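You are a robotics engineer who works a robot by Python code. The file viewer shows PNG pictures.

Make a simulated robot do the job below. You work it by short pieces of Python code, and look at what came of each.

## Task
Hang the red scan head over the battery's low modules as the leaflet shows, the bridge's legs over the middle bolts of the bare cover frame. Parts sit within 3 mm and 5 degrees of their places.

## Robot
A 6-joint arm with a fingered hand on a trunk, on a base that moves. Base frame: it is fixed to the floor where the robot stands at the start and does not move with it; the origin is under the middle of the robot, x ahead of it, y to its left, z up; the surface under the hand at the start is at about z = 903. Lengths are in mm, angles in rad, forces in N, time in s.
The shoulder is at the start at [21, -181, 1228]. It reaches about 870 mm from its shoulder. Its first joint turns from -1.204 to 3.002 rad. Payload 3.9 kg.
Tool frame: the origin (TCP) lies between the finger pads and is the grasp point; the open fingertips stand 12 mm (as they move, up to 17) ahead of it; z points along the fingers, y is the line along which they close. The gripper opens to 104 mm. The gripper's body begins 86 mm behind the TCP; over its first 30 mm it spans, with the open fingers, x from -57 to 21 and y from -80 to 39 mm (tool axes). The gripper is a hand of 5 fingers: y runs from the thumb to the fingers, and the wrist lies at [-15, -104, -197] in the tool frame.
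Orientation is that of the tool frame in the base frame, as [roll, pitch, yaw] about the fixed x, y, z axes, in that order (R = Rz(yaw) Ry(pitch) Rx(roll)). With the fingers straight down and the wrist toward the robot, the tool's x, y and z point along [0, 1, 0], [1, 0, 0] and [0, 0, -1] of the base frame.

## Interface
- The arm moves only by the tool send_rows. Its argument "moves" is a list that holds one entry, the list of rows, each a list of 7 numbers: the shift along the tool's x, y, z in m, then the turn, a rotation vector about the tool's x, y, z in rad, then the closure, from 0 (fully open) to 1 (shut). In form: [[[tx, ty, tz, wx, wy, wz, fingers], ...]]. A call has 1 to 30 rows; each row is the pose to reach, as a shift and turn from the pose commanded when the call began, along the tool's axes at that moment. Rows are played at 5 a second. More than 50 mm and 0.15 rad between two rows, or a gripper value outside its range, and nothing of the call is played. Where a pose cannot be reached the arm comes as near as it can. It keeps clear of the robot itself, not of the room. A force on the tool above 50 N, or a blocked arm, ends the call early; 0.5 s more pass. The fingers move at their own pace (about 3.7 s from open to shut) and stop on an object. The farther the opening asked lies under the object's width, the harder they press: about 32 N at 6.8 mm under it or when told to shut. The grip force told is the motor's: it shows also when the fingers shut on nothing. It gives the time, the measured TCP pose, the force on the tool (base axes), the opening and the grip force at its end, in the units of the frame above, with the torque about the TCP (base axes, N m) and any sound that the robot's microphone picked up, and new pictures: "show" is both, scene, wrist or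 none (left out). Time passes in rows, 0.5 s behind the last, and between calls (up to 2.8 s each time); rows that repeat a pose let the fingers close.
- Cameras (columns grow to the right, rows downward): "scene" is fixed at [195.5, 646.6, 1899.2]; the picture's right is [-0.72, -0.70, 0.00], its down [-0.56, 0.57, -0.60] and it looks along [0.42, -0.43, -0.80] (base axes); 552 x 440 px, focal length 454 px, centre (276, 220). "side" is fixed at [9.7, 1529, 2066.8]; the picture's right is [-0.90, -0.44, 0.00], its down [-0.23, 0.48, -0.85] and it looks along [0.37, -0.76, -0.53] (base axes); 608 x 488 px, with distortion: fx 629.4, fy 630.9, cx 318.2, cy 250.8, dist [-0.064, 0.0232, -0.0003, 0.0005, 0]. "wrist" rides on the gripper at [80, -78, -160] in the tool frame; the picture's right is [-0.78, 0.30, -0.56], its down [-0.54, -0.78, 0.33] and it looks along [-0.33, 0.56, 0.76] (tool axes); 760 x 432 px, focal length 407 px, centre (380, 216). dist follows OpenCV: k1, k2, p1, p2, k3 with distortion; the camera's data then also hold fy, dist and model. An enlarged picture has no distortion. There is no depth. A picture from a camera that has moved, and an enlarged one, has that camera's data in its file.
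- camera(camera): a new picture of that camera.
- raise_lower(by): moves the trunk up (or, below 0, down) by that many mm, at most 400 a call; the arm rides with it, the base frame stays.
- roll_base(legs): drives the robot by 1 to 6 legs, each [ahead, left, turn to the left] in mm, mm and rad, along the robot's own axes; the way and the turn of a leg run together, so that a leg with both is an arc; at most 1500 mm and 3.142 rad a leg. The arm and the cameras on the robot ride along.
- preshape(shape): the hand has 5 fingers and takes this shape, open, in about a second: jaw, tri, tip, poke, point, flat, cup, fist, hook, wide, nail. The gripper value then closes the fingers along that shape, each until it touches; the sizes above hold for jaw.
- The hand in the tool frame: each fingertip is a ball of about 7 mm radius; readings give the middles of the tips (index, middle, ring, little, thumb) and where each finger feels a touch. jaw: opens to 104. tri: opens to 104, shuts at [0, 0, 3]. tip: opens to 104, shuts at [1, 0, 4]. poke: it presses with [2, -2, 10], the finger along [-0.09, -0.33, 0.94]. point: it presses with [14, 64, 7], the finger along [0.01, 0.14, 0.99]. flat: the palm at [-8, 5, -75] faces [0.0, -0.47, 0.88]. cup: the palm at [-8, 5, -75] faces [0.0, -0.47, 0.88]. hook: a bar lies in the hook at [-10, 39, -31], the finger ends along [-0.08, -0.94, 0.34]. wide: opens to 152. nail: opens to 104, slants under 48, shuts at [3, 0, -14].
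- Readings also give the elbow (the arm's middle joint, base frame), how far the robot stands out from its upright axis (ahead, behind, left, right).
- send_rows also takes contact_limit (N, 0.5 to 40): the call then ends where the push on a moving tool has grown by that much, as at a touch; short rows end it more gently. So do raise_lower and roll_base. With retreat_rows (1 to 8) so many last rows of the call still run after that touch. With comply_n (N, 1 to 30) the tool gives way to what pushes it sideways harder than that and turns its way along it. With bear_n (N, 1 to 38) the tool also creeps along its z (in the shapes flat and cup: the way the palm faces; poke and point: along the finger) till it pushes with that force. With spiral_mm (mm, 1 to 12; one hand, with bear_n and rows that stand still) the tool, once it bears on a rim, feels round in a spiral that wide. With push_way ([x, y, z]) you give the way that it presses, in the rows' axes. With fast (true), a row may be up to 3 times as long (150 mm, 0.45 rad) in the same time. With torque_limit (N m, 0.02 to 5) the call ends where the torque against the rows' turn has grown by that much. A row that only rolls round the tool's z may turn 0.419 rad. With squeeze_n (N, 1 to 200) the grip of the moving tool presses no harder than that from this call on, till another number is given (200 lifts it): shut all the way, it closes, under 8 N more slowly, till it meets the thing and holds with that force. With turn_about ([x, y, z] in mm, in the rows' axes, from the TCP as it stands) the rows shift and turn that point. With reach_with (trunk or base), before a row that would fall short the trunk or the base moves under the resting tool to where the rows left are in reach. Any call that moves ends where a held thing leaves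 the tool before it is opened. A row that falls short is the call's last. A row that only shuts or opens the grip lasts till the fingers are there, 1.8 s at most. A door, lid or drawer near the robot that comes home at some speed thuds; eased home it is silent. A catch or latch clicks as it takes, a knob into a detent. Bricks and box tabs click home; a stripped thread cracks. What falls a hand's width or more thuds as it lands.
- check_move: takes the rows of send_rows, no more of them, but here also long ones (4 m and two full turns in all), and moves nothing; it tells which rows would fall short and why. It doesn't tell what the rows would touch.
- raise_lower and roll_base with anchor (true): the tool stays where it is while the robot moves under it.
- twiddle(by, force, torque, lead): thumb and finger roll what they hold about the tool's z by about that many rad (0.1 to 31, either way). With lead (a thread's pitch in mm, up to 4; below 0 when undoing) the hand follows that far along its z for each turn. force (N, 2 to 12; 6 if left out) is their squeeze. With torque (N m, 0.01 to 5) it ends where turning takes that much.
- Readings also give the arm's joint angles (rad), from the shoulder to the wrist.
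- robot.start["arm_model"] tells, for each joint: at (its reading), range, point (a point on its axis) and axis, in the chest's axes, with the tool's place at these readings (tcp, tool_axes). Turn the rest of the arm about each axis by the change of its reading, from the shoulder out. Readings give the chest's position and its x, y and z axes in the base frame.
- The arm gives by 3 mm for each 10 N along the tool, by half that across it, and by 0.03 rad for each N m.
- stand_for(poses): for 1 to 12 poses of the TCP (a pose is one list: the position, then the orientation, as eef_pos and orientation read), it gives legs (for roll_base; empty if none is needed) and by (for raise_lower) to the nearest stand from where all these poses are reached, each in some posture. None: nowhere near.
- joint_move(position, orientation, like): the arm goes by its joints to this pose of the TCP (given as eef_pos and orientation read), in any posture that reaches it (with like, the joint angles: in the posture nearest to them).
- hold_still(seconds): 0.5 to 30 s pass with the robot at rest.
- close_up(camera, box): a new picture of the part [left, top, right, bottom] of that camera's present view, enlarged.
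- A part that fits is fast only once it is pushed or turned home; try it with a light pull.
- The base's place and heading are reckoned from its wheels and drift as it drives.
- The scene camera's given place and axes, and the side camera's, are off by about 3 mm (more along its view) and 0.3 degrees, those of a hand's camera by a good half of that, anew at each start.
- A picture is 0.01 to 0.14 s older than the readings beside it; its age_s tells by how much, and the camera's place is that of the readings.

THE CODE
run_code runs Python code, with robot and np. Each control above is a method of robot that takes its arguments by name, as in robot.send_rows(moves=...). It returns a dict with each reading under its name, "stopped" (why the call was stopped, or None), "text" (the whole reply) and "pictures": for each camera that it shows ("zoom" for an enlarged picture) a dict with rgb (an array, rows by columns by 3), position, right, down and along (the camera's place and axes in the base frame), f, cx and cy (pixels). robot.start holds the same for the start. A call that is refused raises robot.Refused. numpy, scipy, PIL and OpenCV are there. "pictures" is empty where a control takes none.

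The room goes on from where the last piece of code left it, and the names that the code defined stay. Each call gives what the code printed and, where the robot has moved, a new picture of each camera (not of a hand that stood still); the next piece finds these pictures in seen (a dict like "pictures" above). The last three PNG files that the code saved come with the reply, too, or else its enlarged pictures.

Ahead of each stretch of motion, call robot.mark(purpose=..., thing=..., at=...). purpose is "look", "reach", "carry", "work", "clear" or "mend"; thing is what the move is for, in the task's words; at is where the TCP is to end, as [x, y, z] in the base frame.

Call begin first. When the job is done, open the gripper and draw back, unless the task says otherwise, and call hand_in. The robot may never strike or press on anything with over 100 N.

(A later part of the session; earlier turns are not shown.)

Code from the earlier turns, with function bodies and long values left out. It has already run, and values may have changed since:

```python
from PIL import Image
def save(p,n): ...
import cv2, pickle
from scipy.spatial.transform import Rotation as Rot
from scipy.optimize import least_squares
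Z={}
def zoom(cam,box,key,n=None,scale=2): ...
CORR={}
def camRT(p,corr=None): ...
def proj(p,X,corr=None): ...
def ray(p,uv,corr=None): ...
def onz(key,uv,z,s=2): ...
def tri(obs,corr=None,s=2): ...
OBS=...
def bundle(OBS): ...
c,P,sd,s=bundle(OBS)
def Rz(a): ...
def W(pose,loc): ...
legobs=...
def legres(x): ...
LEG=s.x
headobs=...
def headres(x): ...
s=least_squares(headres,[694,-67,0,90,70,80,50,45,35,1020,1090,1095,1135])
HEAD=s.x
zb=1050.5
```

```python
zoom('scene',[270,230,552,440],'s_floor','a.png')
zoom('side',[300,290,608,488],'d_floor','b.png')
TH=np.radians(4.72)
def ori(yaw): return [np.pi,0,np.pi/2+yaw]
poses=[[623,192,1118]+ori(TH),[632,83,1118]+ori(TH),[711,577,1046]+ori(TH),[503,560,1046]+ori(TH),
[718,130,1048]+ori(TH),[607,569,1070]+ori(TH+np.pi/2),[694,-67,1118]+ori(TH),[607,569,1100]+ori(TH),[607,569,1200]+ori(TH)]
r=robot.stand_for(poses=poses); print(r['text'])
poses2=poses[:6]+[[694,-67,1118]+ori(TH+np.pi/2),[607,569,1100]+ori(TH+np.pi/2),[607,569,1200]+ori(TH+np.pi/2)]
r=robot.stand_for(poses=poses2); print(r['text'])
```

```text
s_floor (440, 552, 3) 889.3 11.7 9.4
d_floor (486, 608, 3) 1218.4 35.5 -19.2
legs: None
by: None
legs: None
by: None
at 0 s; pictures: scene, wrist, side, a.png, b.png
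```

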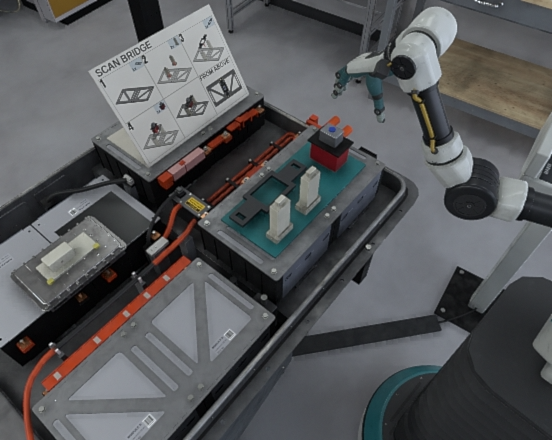

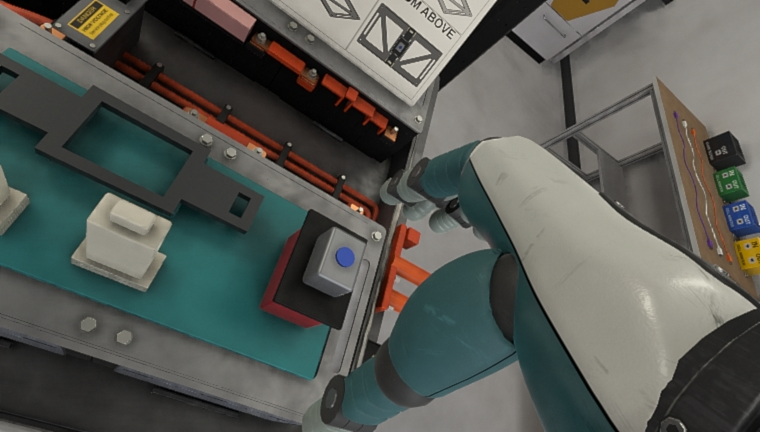

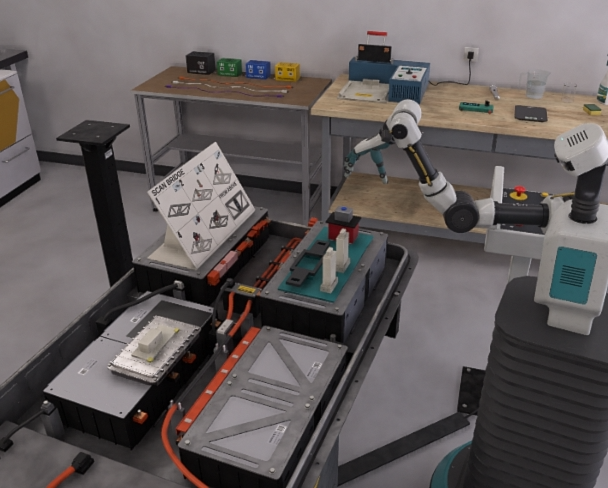

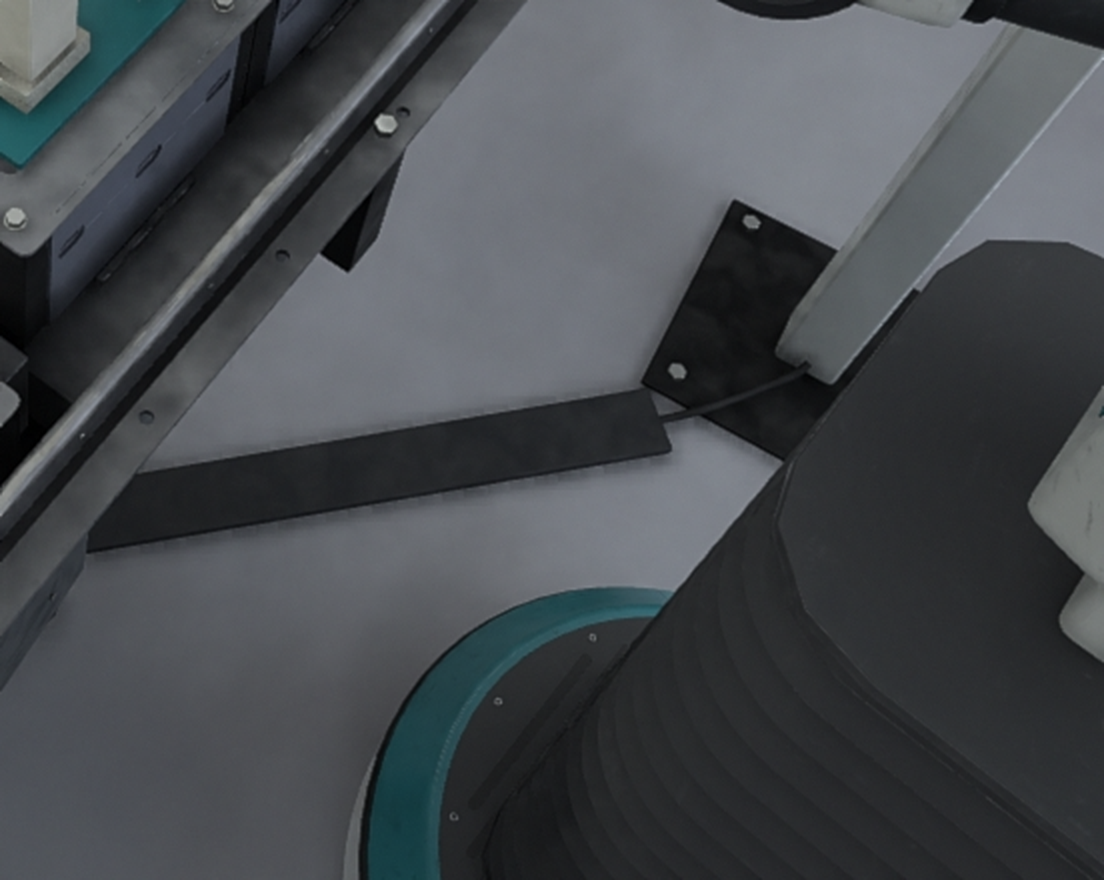

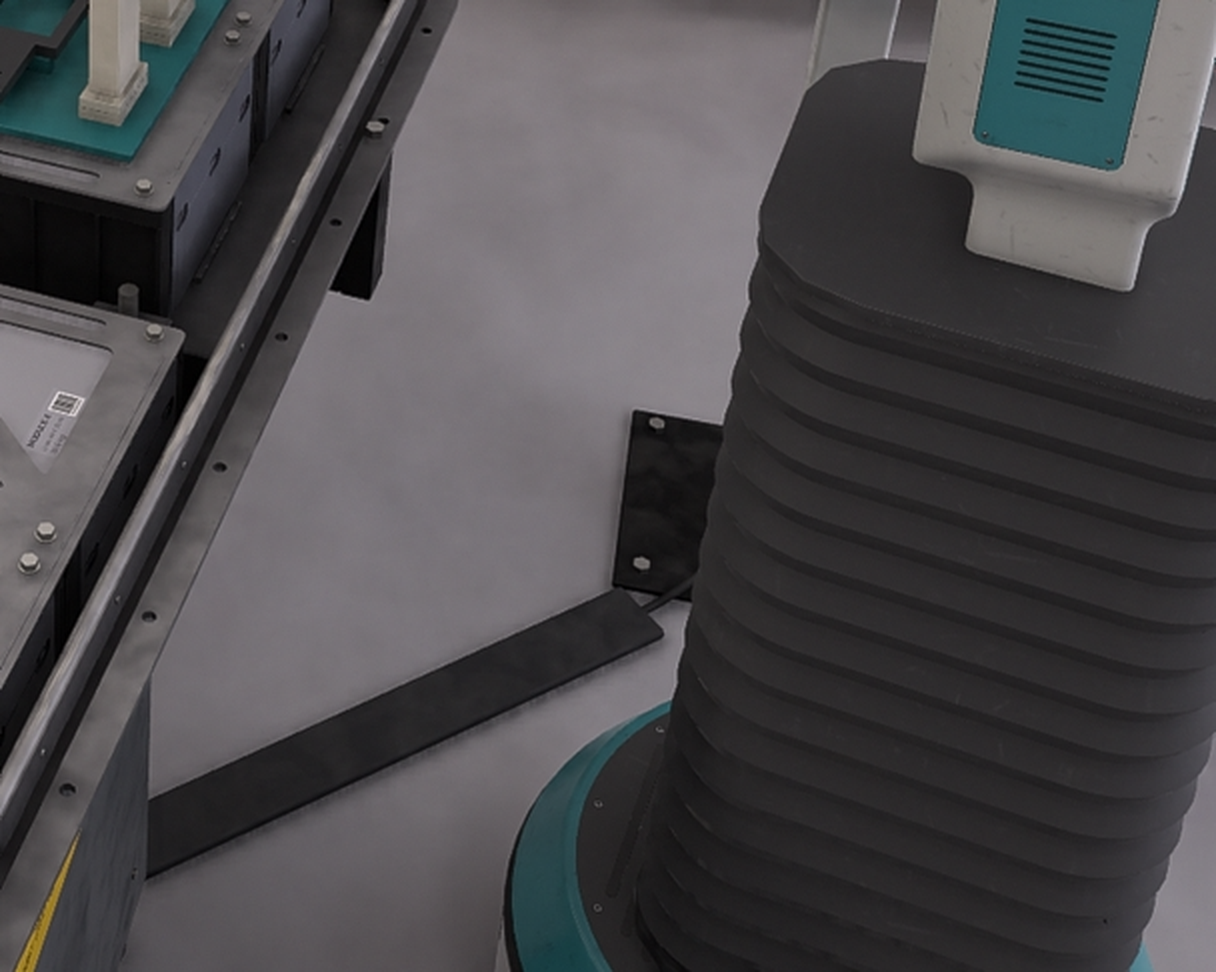

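```python
print('flange bolt',tri(dict(s_floor=(386,123),d_floor=(375,127))))
print('hole',tri(dict(s_floor=(146,417),d_floor=(281,337))))
Xf=tri(dict(s_floor=(146,417),d_floor=(281,337)))[0]
for uv in [(459,0),(300,335),(150,680),(0,990)]: print(onz('d_floor',uv,Xf[2]).round())
for uv in [(663,635),(148,878)]: print('floor bar',onz('d_floor',uv,5).round())
AM=robot.start['arm_model']
q0=np.array(AM['at']);PT=np.array(AM['point']);AX=np.array(AM['axis']);RG=np.array(AM['range'])
J=[0,1,3,4,5,6]
T0=np.array(AM['tool_axes']).T
def rod(a,t):
    a=a/np.linalg.norm(a);K=np.array([[0,-a[2],a[1]],[a[2],0,-a[0]],[-a[1],a[0],0]]);return np.eye(3)+np.sin(t)*K+(1-np.cos(t))*K@K
def fk(q,full=False):
    R=np.eye(3);t=np.zeros(3);pts=[];axs=[]
    for i,j in enumerate(J):
        pts.append(R@PT[j]+t);axs.append(R@AX[j])
        Rj=rod(AX[j],q[i]-q0[j]); tj=PT[j]-Rj@PT[j]
        t=R@tj+t;R=R@Rj
    p=R@np.array(AM['tcp'])+t
    return (p,R@T0,np.array(pts),np.array(axs)) if full else (p,R@T0)
CR=np.array(robot.start['chest axes']).T;CP=np.array(robot.start['chest position'])
p,R,pts,axs=fk(q0[J],True);print(CR@p+CP,CR@R,(pts@CR.T+CP))
lo,hi=RG[J,0],RG[J,1]
def ik(p,R,qi,it=60):
    q=np.array(qi,float)
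    for _ in range(it):
        pp,RR,pts,axs=fk(q,True)
        e=np.r_[(p-pp)/300,Rot.from_matrix(R@RR.T).as_rotvec()]
        if np.linalg.norm(e)<1e-4:break
        Jm=np.vstack([np.cross(axs,pp-pts).T/300,axs.T])
        dq=Jm.T@np.linalg.solve(Jm@Jm.T+1e-4*np.eye(6),e)
        q=np.clip(q+dq*min(1,0.4/np.abs(dq).max()),lo,hi)
    return q,np.linalg.norm(e)
def Rt(yaw,tilt=0,side=0): # tool orientation; tilt>0: fingers point forward (toward tool y)
    return Rz(yaw)@Rot.from_euler('y',-tilt).as_matrix()@Rot.from_euler('x',side).as_matrix()@np.array([[0,1,0],[1,0,0],[0,0,-1.]]).T
def tochest(p,R,st):
    x,y,h,dz=st; Rc=Rz(h)@CR; pc=np.array([x,y,dz])+Rz(h)@CP
    return Rc.T@(np.array(p)-pc),Rc.T@R
for st in [(0,0,0,0),(50,400,0,0),(80,450,0,100)]:
  print(st)
  for p,y in [([623,192,1118],0),([632,83,1118],0),([711,577,1046],0),([503,560,1046],0),([718,130,1048],0),([607,569,1070],1),([694,-67,1118],0),([607,569,1100],0)]:
    q,e=ik(*tochest(p,Rt(TH+y*np.pi/2),st),q0[J]);print(p,q.round(2),round(e,3))
```

```text
flange bolt (array([475.0261,  17.5152, 933.4069]), [0.0, 0.0])
hole (array([451.1812, 278.0791, 928.013 ]), [0.2, 0.2])
[ 475. -197.  928.]
[440. 270. 928.]
[407. 602. 928.]
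[393. 827. 928.]
floor bar [ 244. -456.    5.]
floor bar [627.  81.   5.]
[ 607.4037  -33.8713 1279.8705] [[-0.0007  1.     -0.0003]
 [ 1.      0.0007  0.0011]
 [ 0.0011 -0.0003 -1.    ]] [[  21.2115 -111.901  1227.7352]
 [  21.216  -181.6011 1227.7723]
 [ 326.0385  -49.3097 1223.9226]
 [ 395.6627  -22.4742 1292.6159]
 [ 502.983   -49.1445 1477.1974]
 [ 536.0568  -49.0063 1433.1824]]
(0, 0, 0, 0)
[623, 192, 1118] [ 1.17 -0.4   1.03 -0.7  -1.65  0.34] 1.071
[632, 83, 1118] [ 1.15 -0.4   1.13 -0.53 -1.66  0.2 ] 0.588
[711, 577, 1046] [ 1.28 -0.4   0.43 -0.83 -1.57  1.13] 2.374
[503, 560, 1046] [ 0.73 -0.4   1.04 -1.91 -1.85  0.57] 3.02
[718, 130, 1048] [ 1.58 -0.4   0.03 -0.36 -1.02  0.56] 0.442
[607, 569, 1070] [ 1.67 -0.4   0.03  0.3  -1.12 -0.52] 1.809
[694, -67, 1118] [ 1.27 -0.3   0.99 -0.2  -1.59  0.1 ] 0.0
[607, 569, 1100] [ 1.62 -0.4   0.03 -0.68 -1.46  1.24] 2.343
(50, 400, 0, 0)
[623, 192, 1118] [ 0.99 -0.04  1.74  0.01 -2.01 -0.05] 0.041
[632, 83, 1118] [ 1.    0.3   1.66  0.36 -1.96 -0.02] 0.0
[711, 577, 1046] [ 1.17 -0.4   0.76 -0.59 -1.39  0.43] 0.831
[503, 560, 1046] [-0.42 -0.4   2.51 -2.86  1.83  1.04] 2.059
[718, 130, 1048] [ 1.04  0.11  1.27  0.15 -1.63 -0.1 ] 0.0
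[607, 569, 1070] [ 1.23 -0.4   0.95  0.4  -1.89 -0.97] 0.377
[694, -67, 1118] [ 1.32  0.48  0.91  0.43 -1.61 -0.35] 0.0
[607, 569, 1100] [ 0.91 -0.4   1.51 -1.16 -1.77  0.  ] 1.522
(80, 450, 0, 100)
[623, 192, 1118] [ 0.68  0.15  1.91  0.21 -1.89  0.  ] 0.0
[632, 83, 1118] [ 0.67  0.52  1.78  0.58 -1.73  0.05] 0.0
[711, 577, 1046] [ 0.83 -0.4   1.06 -0.69 -1.31  0.26] 0.787
[503, 560, 1046] [-0.65 -0.4   2.49 -2.86  1.41  1.01] 1.826
[718, 130, 1048] [ 0.8   0.24  1.36  0.29 -1.49 -0.12] 0.0
[607, 569, 1070] [ 0.89 -0.4   1.25  0.28 -1.95 -1.12] 0.341
[694, -67, 1118] [ 1.06  0.61  0.99  0.62 -1.47 -0.4 ] 0.0
[607, 569, 1100] [ 0.6  -0.4   1.72 -1.46 -1.5  -0.22] 1.773
at 0 s; pictures: none, as the robot has not moved
```

```python
import time, itertools
def poseset(by=1,hy=0):
    return [([623,192,1118],0),([632,83,1118],0),([632,83,1200],0),([623,192,1200],0),([711,577,1046],0),([503,560,1046],0),([503,560,1150],0),([711,577,1150],0),
    ([718,130,1048],0),([718,130,1130],0),([607,569,1070],by),([607,569,1130],by),([694,-67,1118],hy),([694,-67,1200],hy),([607,569,1100],hy),([607,569,1200],hy)]
def margin(st,ps,verbose=False,cut=-9):
    m=9
    for p,y in ps:
        pc,Rc=tochest(p,Rt(TH+y*np.pi/2),st)
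        az=np.arctan2(-(pc[1]+180),pc[0])
        best=-9
        for qi in ([0.9,np.clip(az,-.3,1.2),1.4,0.3*az,-1.6,0],):
            q,e=ik(pc,Rc,qi,30)
            mm=min((q-lo).min(),(hi-q).min(),(q[2]-0.2)/2) if e<2e-3 else -e
            best=max(best,mm)
        if verbose: print(p,y,q.round(2),round(best,3))
        m=min(m,best)
        if m<cut: break
    return m
t=time.time();res=[]
ps=poseset(); ps=[ps[i] for i in (6,12,15,10,13,4,11,0,1,2,3,5,7,8,9,14)]
for y in range(200,801,100):
  for h in (0,.3,.6,.9,1.2,1.5):
    for x in (-150,-75,0,70):
      for dz in (0,120):
        res.append((margin((x,y,h,dz),ps,cut=-0.15),x,y,h,dz))
res.sort(reverse=True);print(time.time()-t);print(res[:15])
margin(res[0][1:],ps,True)
```

```text
2.283989191055298
[(np.float64(-0.15018719446855178), -75, 200, 0.6, 120), (np.float64(-0.15350022221529172), 0, 300, 0.9, 0), (np.float64(-0.15389116634483457), 0, 700, 0.3, 120), (np.float64(-0.15515735385771956), 70, 300, 0.9, 120), (np.float64(-0.15520544927260782), 70, 700, 0, 120), (np.float64(-0.15627262467155223), -150, 600, 0.6, 0), (np.float64(-0.16501876096676313), 0, 400, 1.2, 120), (np.float64(-0.1659699388102204), 70, 300, 0.9, 0), (np.float64(-0.1665262365957824), -75, 600, 0.3, 0), (np.float64(-0.1699090224051381), 70, 800, 0.3, 0), (np.float64(-0.17788840236648026), 70, 200, 0.9, 0), (np.float64(-0.18943951278813437), -150, 300, 0.9, 120), (np.float64(-0.19005151637911968), -75, 300, 0.6, 0), (np.float64(-0.19512204328101293), 70, 800, 0, 120), (np.float64(-0.1952409927457357), -150, 200, 0.9, 0)]
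[503, 560, 1150] 0 [ 1.13 -0.4   0.82 -0.69 -1.49  0.77] -0.139
[694, -67, 1118] 0 [ 0.54  1.04  1.32  0.77 -1.31  0.28] 0.56
[607, 569, 1200] 0 [ 1.63 -0.28  0.03 -0.47 -1.19  0.91] -0.15
[607, 569, 1070] 1 [ 1.23 -0.08  0.64  0.44 -1.43 -0.9 ] -0.241
[694, -67, 1200] 0 [ 0.78  1.03  1.3   0.71 -1.52  0.2 ] 0.491
[711, 577, 1046] 0 [ 1.42 -0.17  0.03 -0.43 -0.92  0.83] -0.419
[607, 569, 1130] 1 [ 1.32 -0.08  0.64  0.45 -1.5  -0.86] -0.225
[623, 192, 1118] 0 [ 0.71  0.36  1.62  0.05 -1.7   0.4 ] 0.304
[632, 83, 1118] 0 [ 0.52  0.75  1.71  0.45 -1.61  0.52] 0.402
[632, 83, 1200] 0 [ 0.74  0.75  1.71  0.45 -1.8   0.45] 0.204
[623, 192, 1200] 0 [ 0.9   0.36  1.61  0.04 -1.87  0.34] 0.137
[503, 560, 1046] 0 [ 0.99 -0.4   0.73 -0.74 -1.29  0.88] -0.094
[711, 577, 1150] 0 [ 1.56 -0.17  0.03 -0.4  -1.06  0.81] -0.397
[718, 130, 1048] 0 [ 0.82  0.48  1.1   0.17 -1.29  0.29] 0.45
[718, 130, 1130] 0 [ 0.94  0.49  1.16  0.17 -1.47  0.26] 0.481
[607, 569, 1100] 0 [ 1.47 -0.28  0.03 -0.54 -1.05  0.97] -0.15
at 0 s; pictures: none, as the robot has not moved
```

```python
def mg(st,p,R):
    pc,Rc=tochest(p,R,st)
    az=np.arctan2(-(pc[1]+180),pc[0])
    q,e=ik(pc,Rc,[0.9,np.clip(az,-.3,1.2),1.4,0.3*az,-1.6,0],25)
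    return (min((q-lo).min(),(hi-q).min(),(q[2]-0.1)/3) if e<2e-3 else -e-0.02),q
items={'pA':[623,192,1125],'pB':[632,83,1125],'tF':[711,577,1060],'tN':[503,560,1060],'pBr':[718,130,1055],'tBr':[607,569,1080],'pH':[694,-67,1125],'tH':[607,569,1180]}
stands=[(x,y,h,dz) for y in range(250,751,50) for h in (0,.25,.5,.75,1.0,1.25,1.5) for x in (-100,0,50,100) for dz in (100,)]
t=time.time()
M={}
for k,p in items.items():
    for yy in (-1,0,1):
        M[k,yy]=np.array([mg(st,p,Rt(TH+yy*np.pi/2))[0] for st in stands])
print(time.time()-t)
def best(keys,n=4):
    m=np.min([M[k] for k in keys],0); i=np.argsort(-m)[:n]; print(keys,[(round(float(m[j]),2),stands[j]) for j in i])
L0=[('pA',0),('pB',0),('tF',0),('tN',0)];L1=[(k,1) for k,_ in L0]
best(L0);best(L1)
for b in (1,-1): best([('pBr',0),('tBr',b)]); best(L0+[('pBr',0),('tBr',b)])
for a in (-1,0,1): best([('pH',a),('tH',a)])
best([('pH',-1),('tH',1)])
B=[('pBr',0),('tBr',1)]
best(L0+B+[('pH',1),('tH',1)]);best(L0+B+[('pH',0),('tH',0)]);best(L0+B+[('pH',-1),('tH',1)]);best(L1+B+[('pH',1),('tH',1)])
```

```text
30.85250687599182
[('pA', 0), ('pB', 0), ('tF', 0), ('tN', 0)] [(0.16, (0, 650, 0.25, 100)), (0.16, (-100, 550, 0.5, 100)), (0.02, (0, 600, 0.25, 100)), (-0.02, (-100, 500, 0.5, 100))]
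[('pA', 1), ('pB', 1), ('tF', 1), ('tN', 1)] [(-0.07, (50, 350, 0.5, 100)), (-0.11, (50, 300, 0.5, 100)), (-0.12, (0, 400, 0.5, 100)), (-0.14, (50, 500, 0.5, 100))]
[('pBr', 0), ('tBr', 1)] [(0.26, (0, 300, 0.5, 100)), (0.26, (-100, 400, 0.75, 100)), (0.26, (-100, 450, 0.75, 100)), (0.24, (0, 350, 0.5, 100))]
[('pA', 0), ('pB', 0), ('tF', 0), ('tN', 0), ('pBr', 0), ('tBr', 1)] [(-0.03, (0, 600, 0.25, 100)), (-0.09, (-100, 450, 0.5, 100)), (-0.15, (-100, 500, 0.5, 100)), (-0.16, (-100, 400, 0.5, 100))]
[('pBr', 0), ('tBr', -1)] [(0.01, (-100, 500, 0.75, 100)), (-0.02, (0, 400, 0.5, 100)), (-0.05, (0, 550, 0.25, 100)), (-0.06, (50, 350, 0.5, 100))]
[('pA', 0), ('pB', 0), ('tF', 0), ('tN', 0), ('pBr', 0), ('tBr', -1)] [(-0.07, (0, 600, 0.25, 100)), (-0.15, (-100, 500, 0.5, 100)), (-0.21, (-100, 450, 0.5, 100)), (-0.21, (0, 650, 0.25, 100))]
[('pH', -1), ('tH', -1)] [(-0.05, (0, 400, 0.5, 100)), (-0.13, (50, 350, 0.5, 100)), (-0.14, (0, 350, 0.5, 100)), (-0.18, (-100, 300, 1.0, 100))]
[('pH', 0), ('tH', 0)] [(0.2, (-100, 350, 0.75, 100)), (0.15, (0, 450, 0.5, 100)), (0.02, (-100, 300, 0.5, 100)), (-0.14, (-100, 250, 0.5, 100))]
[('pH', 1), ('tH', 1)] [(0.03, (100, 250, 0.5, 100)), (-0.05, (50, 300, 0.5, 100)), (-0.06, (100, 300, 0.5, 100)), (-0.06, (50, 250, 0.5, 100))]
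[('pH', -1), ('tH', 1)] [(0.19, (-100, 300, 1.0, 100)), (0.1, (0, 350, 0.5, 100)), (0.09, (0, 350, 0.25, 100)), (0.08, (0, 300, 0.5, 100))]
[('pA', 0), ('pB', 0), ('tF', 0), ('tN', 0), ('pBr', 0), ('tBr', 1), ('pH', 1), ('tH', 1)] [(-0.55, (0, 350, 0.5, 100)), (-0.58, (-100, 250, 0.5, 100)), (-0.65, (-100, 350, 0.25, 100)), (-0.66, (-100, 300, 0.5, 100))]
[('pA', 0), ('pB', 0), ('tF', 0), ('tN', 0), ('pBr', 0), ('tBr', 1), ('pH', 0), ('tH', 0)] [(-0.24, (-100, 350, 0.5, 100)), (-0.28, (-100, 250, 0.75, 100)), (-0.32, (-100, 300, 0.5, 100)), (-0.35, (-100, 400, 0.5, 100))]
[('pA', 0), ('pB', 0), ('tF', 0), ('tN', 0), ('pBr', 0), ('tBr', 1), ('pH', -1), ('tH', 1)] [(-0.28, (-100, 250, 0.75, 100)), (-0.29, (-100, 350, 0.5, 100)), (-0.32, (-100, 300, 0.5, 100)), (-0.32, (50, 600, 0.25, 100))]
[('pA', 1), ('pB', 1), ('tF', 1), ('tN', 1), ('pBr', 0), ('tBr', 1), ('pH', 1), ('tH', 1)] [(-0.11, (50, 300, 0.5, 100)), (-0.23, (50, 250, 0.5, 100)), (-0.25, (50, 350, 0.5, 100)), (-0.29, (0, 300, 0.5, 100))]
at 0 s; pictures: none, as the robot has not moved
```

```python
from scipy.optimize import minimize
GA=[([623,192,1118],0),([632,83,1118],0),([623,192,1160],0),([632,83,1160],0),([711,577,1046],0),([711,577,1150],0),([503,560,1046],0),([503,560,1130],0),([640,380,1150],0),([580,400,1140],0)]
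GB=[([718,130,1050],0),([718,130,1120],0),([607,569,1070],1),([607,569,1125],1),([700,350,1125],.5),([694,-67,1120],0),([694,-67,1190],0),([607,569,1100],0),([607,569,1195],0),([690,250,1195],0)]
def f(st,G,dz): return -min(mg((st[0]*100,st[1]*100,st[2]/5,dz),p,Rt(TH+y*np.pi/2))[0] for p,y in G)
for dz in (0,60,120):
  for G,s0 in ((GA,[-.5,6,1.9]),(GB,[-.5,4,3.2])):
    s=minimize(f,s0,args=(G,dz),method='Nelder-Mead',options=dict(maxfev=150,initial_simplex=np.array(s0)+np.vstack([np.zeros(3),np.eye(3)*.4])))
    st=(s.x[0]*100,s.x[1]*100,s.x[2]/5,dz);print(np.round(st,2),-s.fun)
    if dz==120:
        for p,y in G: print('  ',p,y,mg(st,p,Rt(TH+y*np.pi/2))[1].round(2))
for G in (GA,GB):
    r=robot.stand_for(poses=[list(p)+ori(TH+y*np.pi/2) for p,y in G]); print(r['text'])
```

```text
[-85.73 491.4    0.45   0.  ] -0.040671777017076124
[-57.17 352.17   0.53   0.  ] 0.14386163592350967
[-74.98 529.72   0.34  60.  ] 0.10077060846498065
[-78.28 348.33   0.68  60.  ] 0.21676300870840867
[-68.02 498.88   0.47 120.  ] 0.17890721824800604
   [623, 192, 1118] 0 [ 0.26  1.2   1.63  0.94 -1.22  0.46]
   [632, 83, 1118] 0 [-0.25  1.69  1.36  1.59 -0.68  0.26]
   [623, 192, 1160] 0 [ 0.36  1.22  1.64  0.97 -1.32  0.44]
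   [632, 83, 1160] 0 [ 0.24  1.43  1.35  1.27 -1.1   0.19]
   [711, 577, 1046] 0 [ 1.12  0.03  0.64 -0.23 -1.11  0.41]
   [711, 577, 1150] 0 [ 1.24  0.03  0.74 -0.21 -1.33  0.35]
   [503, 560, 1046] 0 [ 0.49 -0.21  1.79 -0.44 -1.62  0.26]
   [503, 560, 1130] 0 [ 0.67 -0.22  1.84 -0.47 -1.83  0.19]
   [640, 380, 1150] 0 [ 0.78  0.46  1.58  0.23 -1.71  0.29]
   [580, 400, 1140] 0 [ 0.63  0.43  1.85  0.21 -1.83  0.38]
[-62.52 372.8    0.63 120.  ] 0.267680365224591
   [718, 130, 1050] 0 [ 0.46  0.97  1.24  0.7  -1.17  0.29]
   [718, 130, 1120] 0 [ 0.56  1.03  1.3   0.73 -1.32  0.3 ]
   [607, 569, 1070] 1 [ 1.09  0.19  0.9   0.68 -1.64 -1.01]
   [607, 569, 1125] 1 [ 1.16  0.19  0.95  0.69 -1.74 -0.94]
   [700, 350, 1125] 0.5 [ 0.92  0.61  1.21  0.73 -1.55 -0.4 ]
   [694, -67, 1120] 0 [ 0.24  1.42  0.94  1.39 -1.   -0.09]
   [694, -67, 1190] 0 [ 0.61  1.37  0.91  1.15 -1.26 -0.14]
   [607, 569, 1100] 0 [ 0.9  -0.09  1.24 -0.41 -1.53  0.5 ]
   [607, 569, 1195] 0 [ 1.07 -0.09  1.24 -0.41 -1.7   0.45]
   [690, 250, 1195] 0 [ 0.82  0.76  1.5   0.42 -1.7   0.36]
legs: None
by: None
legs: None
by: None
at 0 s; pictures: scene, wrist, side
```

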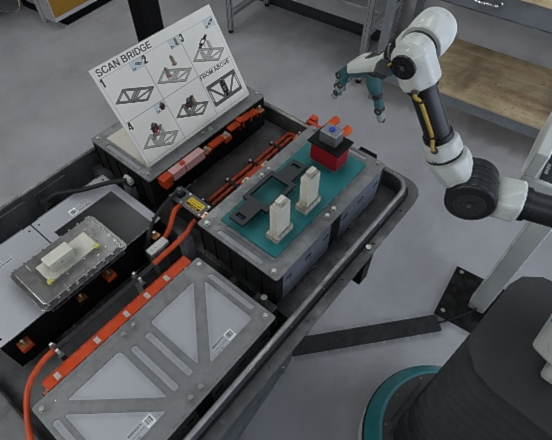

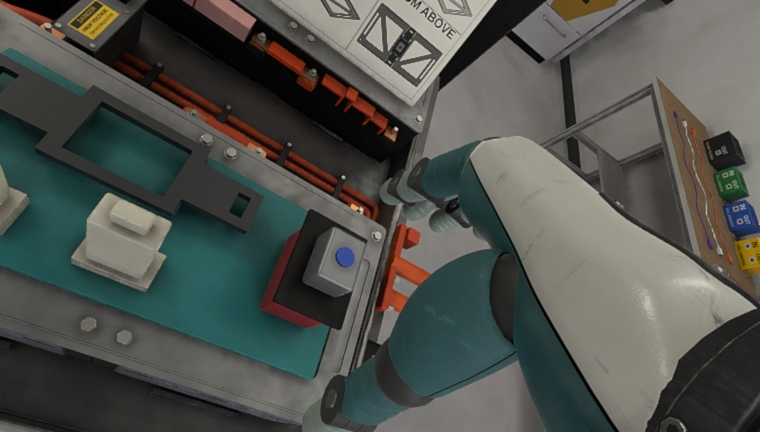

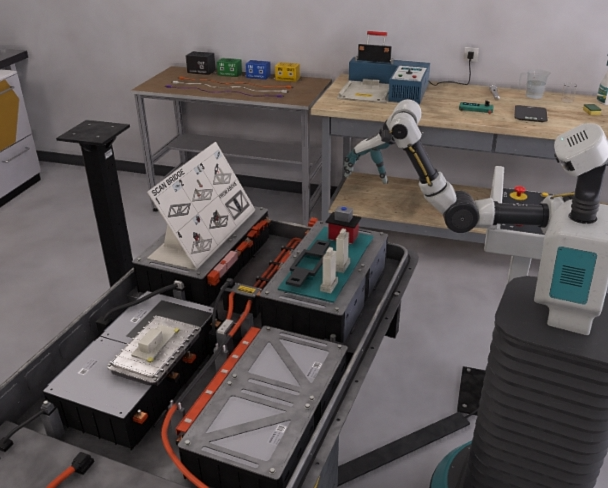

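```python
G=GA+GB
for s0 in ([-.6,4.3,2.7],[-.3,4.3,2.6],[-.6,4.0,3.1]):
    s=minimize(f,s0,args=(G,120),method='Nelder-Mead',options=dict(maxfev=200,initial_simplex=np.array(s0)+np.vstack([np.zeros(3),np.eye(3)*.2])))
    st=(s.x[0]*100,s.x[1]*100,s.x[2]/5,120);print(np.round(st,2),-s.fun)
for p,y in G:
    m,q=mg(st,p,Rt(TH+y*np.pi/2)); pts=fk(q,True)[2]; el=np.array([st[0],st[1],st[3]])+Rz(st[2])@(CP+CR@pts[2])
    print('  ',p,y,q.round(2),round(m,2),el.round())
```

```text
[-42.22 432.22   0.47 120.  ] -0.12310688425723204
[-46.12 428.43   0.46 120.  ] -0.12732066253550575
[-53.64 413.18   0.48 120.  ] -0.0898386034919407
   [623, 192, 1118] 0 [ 0.39  0.94  1.77  0.68 -1.48  0.52] 0.53 [ 257.   68. 1175.]
   [632, 83, 1118] 0 [ 0.22  1.26  1.62  1.02 -1.18  0.45] -0.05 [ 237.    5. 1252.]
   [623, 192, 1160] 0 [ 0.5   0.95  1.78  0.71 -1.58  0.5 ] 0.42 [ 272.   74. 1189.]
   [632, 83, 1160] 0 [-0.01  1.59  1.65  1.26 -0.96  0.58] -0.08 [ 229.  -17. 1354.]
   [711, 577, 1046] 0 [ 1.36 -0.09  0.1  -0.4  -0.87  0.65] -0.03 [ 325.  439. 1295.]
   [711, 577, 1150] 0 [ 1.37 -0.1   0.44 -0.33 -1.2   0.51] 0.11 [ 325.  441. 1299.]
   [503, 560, 1046] 0 [ 0.55 -0.4   1.61 -0.65 -1.51  0.32] -0.05 [ 144.  457. 1096.]
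   [503, 560, 1130] 0 [ 0.71 -0.4   1.66 -0.68 -1.7   0.25] -0.09 [ 178.  475. 1127.]
   [640, 380, 1150] 0 [ 0.84  0.23  1.56 -0.01 -1.74  0.28] 0.27 [ 307.  313. 1144.]
   [580, 400, 1140] 0 [ 0.72  0.12  1.79 -0.12 -1.85  0.28] 0.16 [ 271.  332. 1110.]
   [718, 130, 1050] 0 [ 0.73  0.75  1.07  0.55 -1.22  0.05] 0.32 [ 311.  144. 1180.]
   [718, 130, 1120] 0 [ 0.84  0.78  1.13  0.54 -1.38  0.06] 0.34 [ 325.  143. 1205.]
   [607, 569, 1070] 1 [ 1.13  0.07  0.84  0.64 -1.66 -1.08] 0.25 [ 331.  384. 1221.]
   [607, 569, 1125] 1 [ 1.19  0.07  0.9   0.64 -1.76 -1.01] 0.25 [ 338.  387. 1240.]
   [700, 350, 1125] 0.5 [ 1.03  0.45  1.1   0.64 -1.57 -0.52] 0.33 [ 351.  256. 1209.]
   [694, -67, 1120] 0 [ 1.49  0.96  0.12  0.47 -1.1  -0.67] -0.05 [ 345.  111. 1354.]
   [694, -67, 1190] 0 [ 1.77  0.94  0.03  0.24 -1.16 -0.68] -0.04 [ 340.  113. 1408.]
   [607, 569, 1100] 0 [ 0.89 -0.22  1.24 -0.45 -1.51  0.41] 0.18 [ 248.  448. 1157.]
   [607, 569, 1195] 0 [ 1.07 -0.22  1.24 -0.44 -1.68  0.37] 0.18 [ 274.  462. 1206.]
   [690, 250, 1195] 0 [ 0.95  0.56  1.39  0.3  -1.69  0.2 ] 0.32 [ 342.  216. 1198.]
at 0 s; pictures: none, as the robot has not moved
```

```python
def mg(st,p,R):
    pc,Rc=tochest(p,R,st)
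    az=np.arctan2(-(pc[1]+180),pc[0])
    q,e=ik(pc,Rc,[0.9,np.clip(az,-.3,1.0),1.3,0.3*az,-1.5,0],40)
    return (min((q-lo).min(),(hi-q).min(),(q[2]-0.25)/2.5,(1.5-q[1])/1.5) if e<2e-3 else -e-0.1),q
LA=[([623,192,1118],0),([623,192,1150],0)];LB=[([632,83,1118],0),([632,83,1150],0)]
TF=[([711,577,1046],0),([711,577,1130],0)];TN=[([503,560,1046],0),([503,560,1130],0),([580,400,1140],0)]
BR=GB[:5];HP=GB[5:7];HT=GB[7:9]
def opt(G,name,starts=([-.6,4.8,2.3],[-.6,3.6,3.1])):
    bestr=None
    for s0 in starts:
        s=minimize(f,s0,args=(G,120),method='Nelder-Mead',options=dict(maxfev=160,initial_simplex=np.array(s0)+np.vstack([np.zeros(3),np.eye(3)*.4])))
        if bestr is None or s.fun<bestr.fun: bestr=s
    s=bestr;st=(s.x[0]*100,s.x[1]*100,s.x[2]/5,120);print(name,np.round(st,2),round(-s.fun,3)); return st
t=time.time()
opt(LA+TF,'A-F');opt(LB+TN,'B-N');opt(LA+TN,'A-N');opt(LB+TF,'B-F');opt(LA+LB+TF+TN,'legs');opt(BR+HP+HT,'br+head');opt(LA+TN+BR,'A-N+br');print(time.time()-t)
```

```text
A-F [ 16.64 709.15   0.14 120.  ] 0.39
B-N [-179.26  339.75    0.67  120.  ] 0.329
A-N [-178.23  378.05    0.67  120.  ] 0.392
B-F [ -9.98 606.98   0.25 120.  ] 0.325
legs [-64.4  518.47   0.44 120.  ] 0.172
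br+head [-58.76 377.77   0.56 120.  ] 0.22
A-N+br [-86.62 447.25   0.55 120.  ] 0.192
19.056488275527954
at 0 s; pictures: none, as the robot has not moved
```

```python
r0=robot.start
def pose(r): return np.array(r['eef_pos'],float),Rot.from_euler('xyz',r['orientation']).as_matrix()
p0,R0=pose(r0); b0=np.array(r0['robot x, y, heading'])
rel=Rz(-b0[2])@(p0-np.r_[b0[:2],0])
h1=b0[2]+TH+0.002; b1=np.array([615,190,0])-Rz(h1)@rel; print(b1,h1)
tgt=np.array([615,190,1278])
for dz in (0,40,80,120): print(dz,*mg((b1[0],b1[1],h1-b0[2],dz),tgt,Rt(TH)))
for dz in (0,120):
  for u in np.linspace(0,1,6):
    st=np.array([b1[0],b1[1],h1-b0[2],dz])*(1-u)+u*np.array([-64,518,.44,dz]); print(st.round(2),*mg(st,tgt,Rt(TH)))
zoom('side',[330,95,440,195],'d_hand0','a.png')
zoom('scene',[320,45,412,130],'s_hand0','b.png')
```

```text
[    5.0459   170.8252 -1277.6   ] 0.09137954069413236
0 -0.12751142125255557 [ 1.5014 -0.4014  1.1357 -0.3066 -1.9756  0.1864]
40 -0.18180051011714743 [ 1.3822 -0.4014  1.2295 -0.3602 -1.9499  0.1547]
80 -0.2305370919991355 [ 1.2694 -0.4014  1.304  -0.4067 -1.9097  0.1259]
120 -0.2721478115806301 [ 1.1621 -0.4014  1.3615 -0.4446 -1.8574  0.1015]
[  5.05 170.83   0.08   0.  ] -0.12751142125255557 [ 1.5014 -0.4014  1.1357 -0.3066 -1.9756  0.1864]
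[ -8.76 240.26   0.16   0.  ] -0.16069329286818895 [ 1.4706 -0.2005  1.2648 -0.2095 -2.0071  0.1031]
[-22.57 309.7    0.23   0.  ] -0.22901335429880285 [ 1.4544  0.0386  1.3423 -0.0687 -2.0071  0.0532]
[-36.38 379.13   0.3    0.  ] -0.2482617585829717 [ 1.4444  0.2929  1.3654  0.0977 -2.0071  0.0221]
[-50.19 448.57   0.37   0.  ] -0.20705790577510064 [ 1.4434  0.5449  1.3223  0.2559 -2.0071 -0.0201]
[-64.   518.     0.44   0.  ] -0.11289890645097686 [ 1.4786  0.7649  1.1901  0.3498 -2.0071 -0.1161]
[  5.05 170.83   0.08 120.  ] -0.2721478115806301 [ 1.1621 -0.4014  1.3615 -0.4446 -1.8574  0.1015]
[ -8.76 240.26   0.16 120.  ] 0.05733895921966847 [ 1.1464 -0.2348  1.4875 -0.2737 -1.9498  0.0618]
[-22.57 309.7    0.23 120.  ] -0.11059007278005602 [ 1.1217  0.0462  1.5787 -0.0496 -2.0071  0.0745]
[-36.38 379.13   0.3  120.  ] -0.1169700230035216 [ 1.0769  0.3604  1.6256  0.226  -2.0071  0.132 ]
[-50.19 448.57   0.37 120.  ] 0.07052433788475931 [ 1.0002  0.6991  1.6156  0.5266 -1.9366  0.1963]
[-64.   518.     0.44 120.  ] 0.24789058816535636 [ 0.8762  1.0432  1.5329  0.8202 -1.7592  0.2148]
d_hand0 (486, 608, 3) 3040.6 -20.4 755.3
s_hand0 (440, 552, 3) 2351.7 -189.9 905.9
at 0 s; pictures: a.png, b.png
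```

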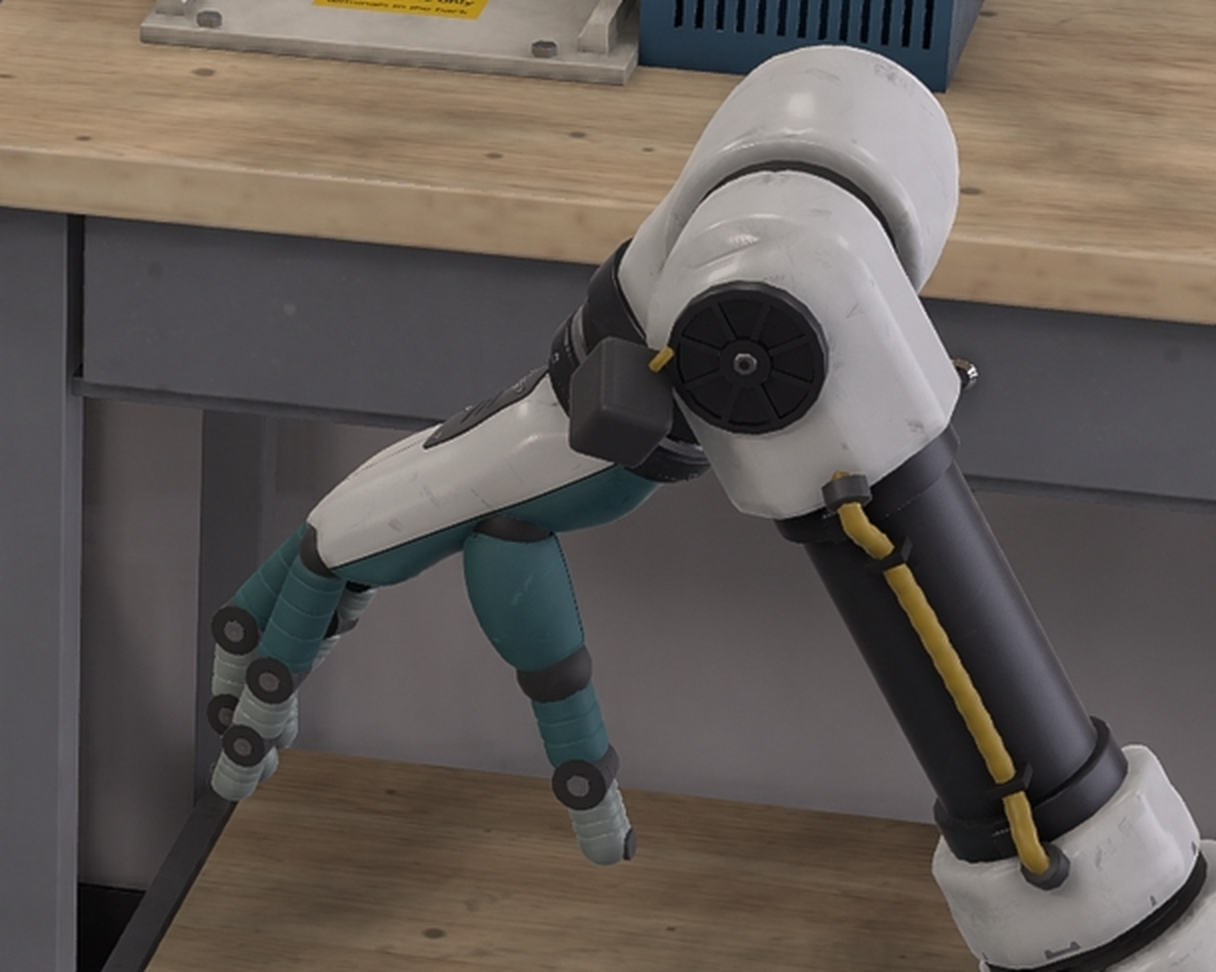

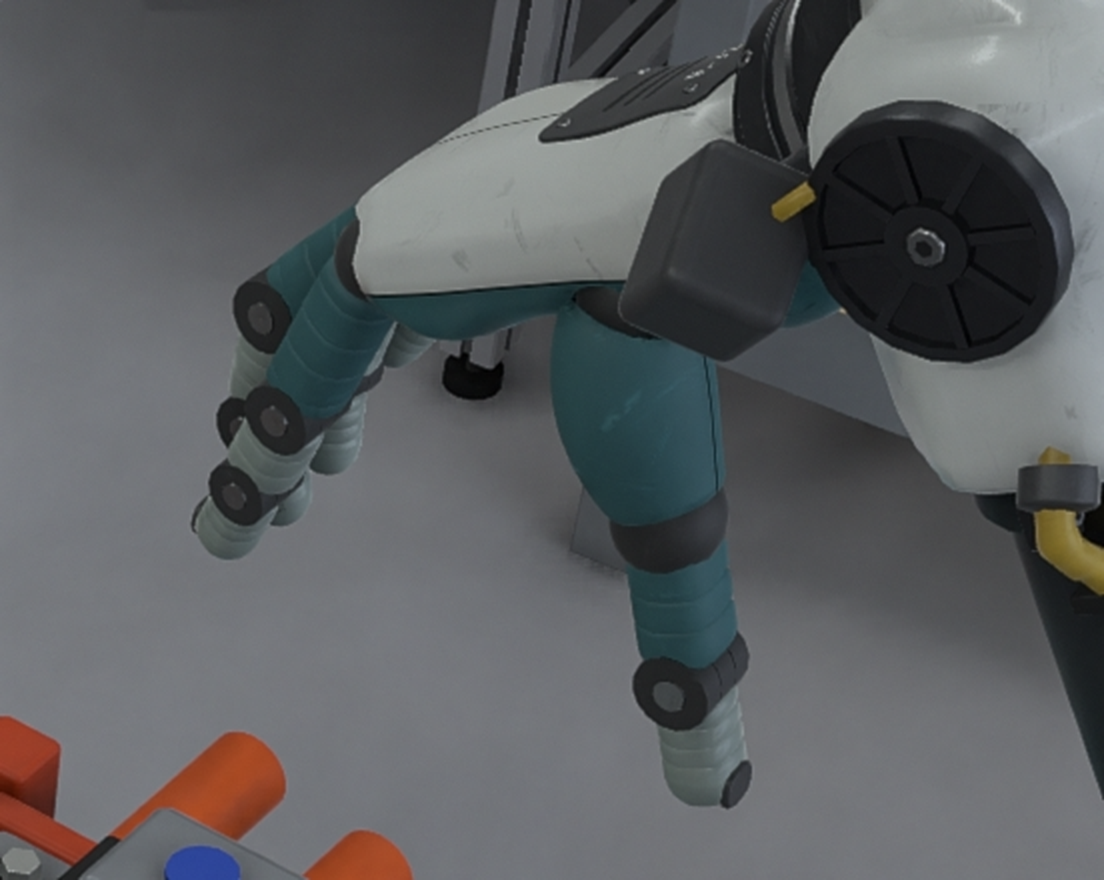

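```python
tips=np.array(r0['fingertips']); TW=p0+tips@R0.T; print(TW)
print(tri(dict(d_hand0=(604,841),s_hand0=(703,772))),tri(dict(d_hand0=(234,780),s_hand0=(228,530))))
def overlay(key,n,pts=None,segs=None,circ=None,scale=2,crop=None):
    p=Z[key]; im=cv2.resize(p['rgb'],None,fx=scale,fy=scale,interpolation=cv2.INTER_CUBIC).copy()
    S=16
    I=lambda uv:(int(round((uv[0]*scale-.5)*S)),int(round((uv[1]*scale-.5)*S)))
    if pts is not None:
        for uv in proj(p,pts): cv2.circle(im,I(uv),2*S,(255,0,0),-1,cv2.LINE_AA,4)
    if circ is not None:
        R,t=camRT(p)
        for X,r in circ:
            d=(X-t)/np.linalg.norm(X-t);a=np.cross(d,[.3,.5,.8]);a/=np.linalg.norm(a);b=np.cross(d,a)
            Q=proj(p,np.array([X+r*(a*np.cos(u)+b*np.sin(u)) for u in np.linspace(0,2*np.pi,40)]))
            cv2.polylines(im,[np.array([I(q) for q in Q],np.int32)],True,(255,255,0),1,cv2.LINE_AA,4)
    if segs is not None:
        for a,b in segs:
            u=proj(p,np.array([a,b]))
            if np.abs(u).max()<2e4: cv2.line(im,I(u[0]),I(u[1]),(255,40,200),1,cv2.LINE_AA,4)
    if crop: im=im[crop[1]:crop[3],crop[0]:crop[2]]
    Image.fromarray(im).save(n)
zoom('wrist',[280,150,500,432],'w_hand0')
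overlay('w_hand0','a.png',circ=[(X,7) for X in TW])
overlay('s_hand0','b.png',circ=[(X,7) for X in TW])
overlay('d_hand0','c.png',circ=[(X,7) for X in TW])
```

```text
[[ 669.3047  -27.6943 1274.0243]
 [ 669.6742  -44.394  1273.6735]
 [ 669.4492  -61.8053 1277.5216]
 [ 667.4522  -76.7581 1296.28  ]
 [ 551.3972  -33.6894 1276.2934]]
(array([ 552.4831,  -33.0281, 1273.6326]), [0.3, 0.3]) (array([ 670.08  ,  -26.1564, 1272.6591]), [0.0, 0.0])
w_hand0 (432, 760, 3) 623.9 364.7 101.1
at 0 s; pictures: a.png, b.png, c.png
```

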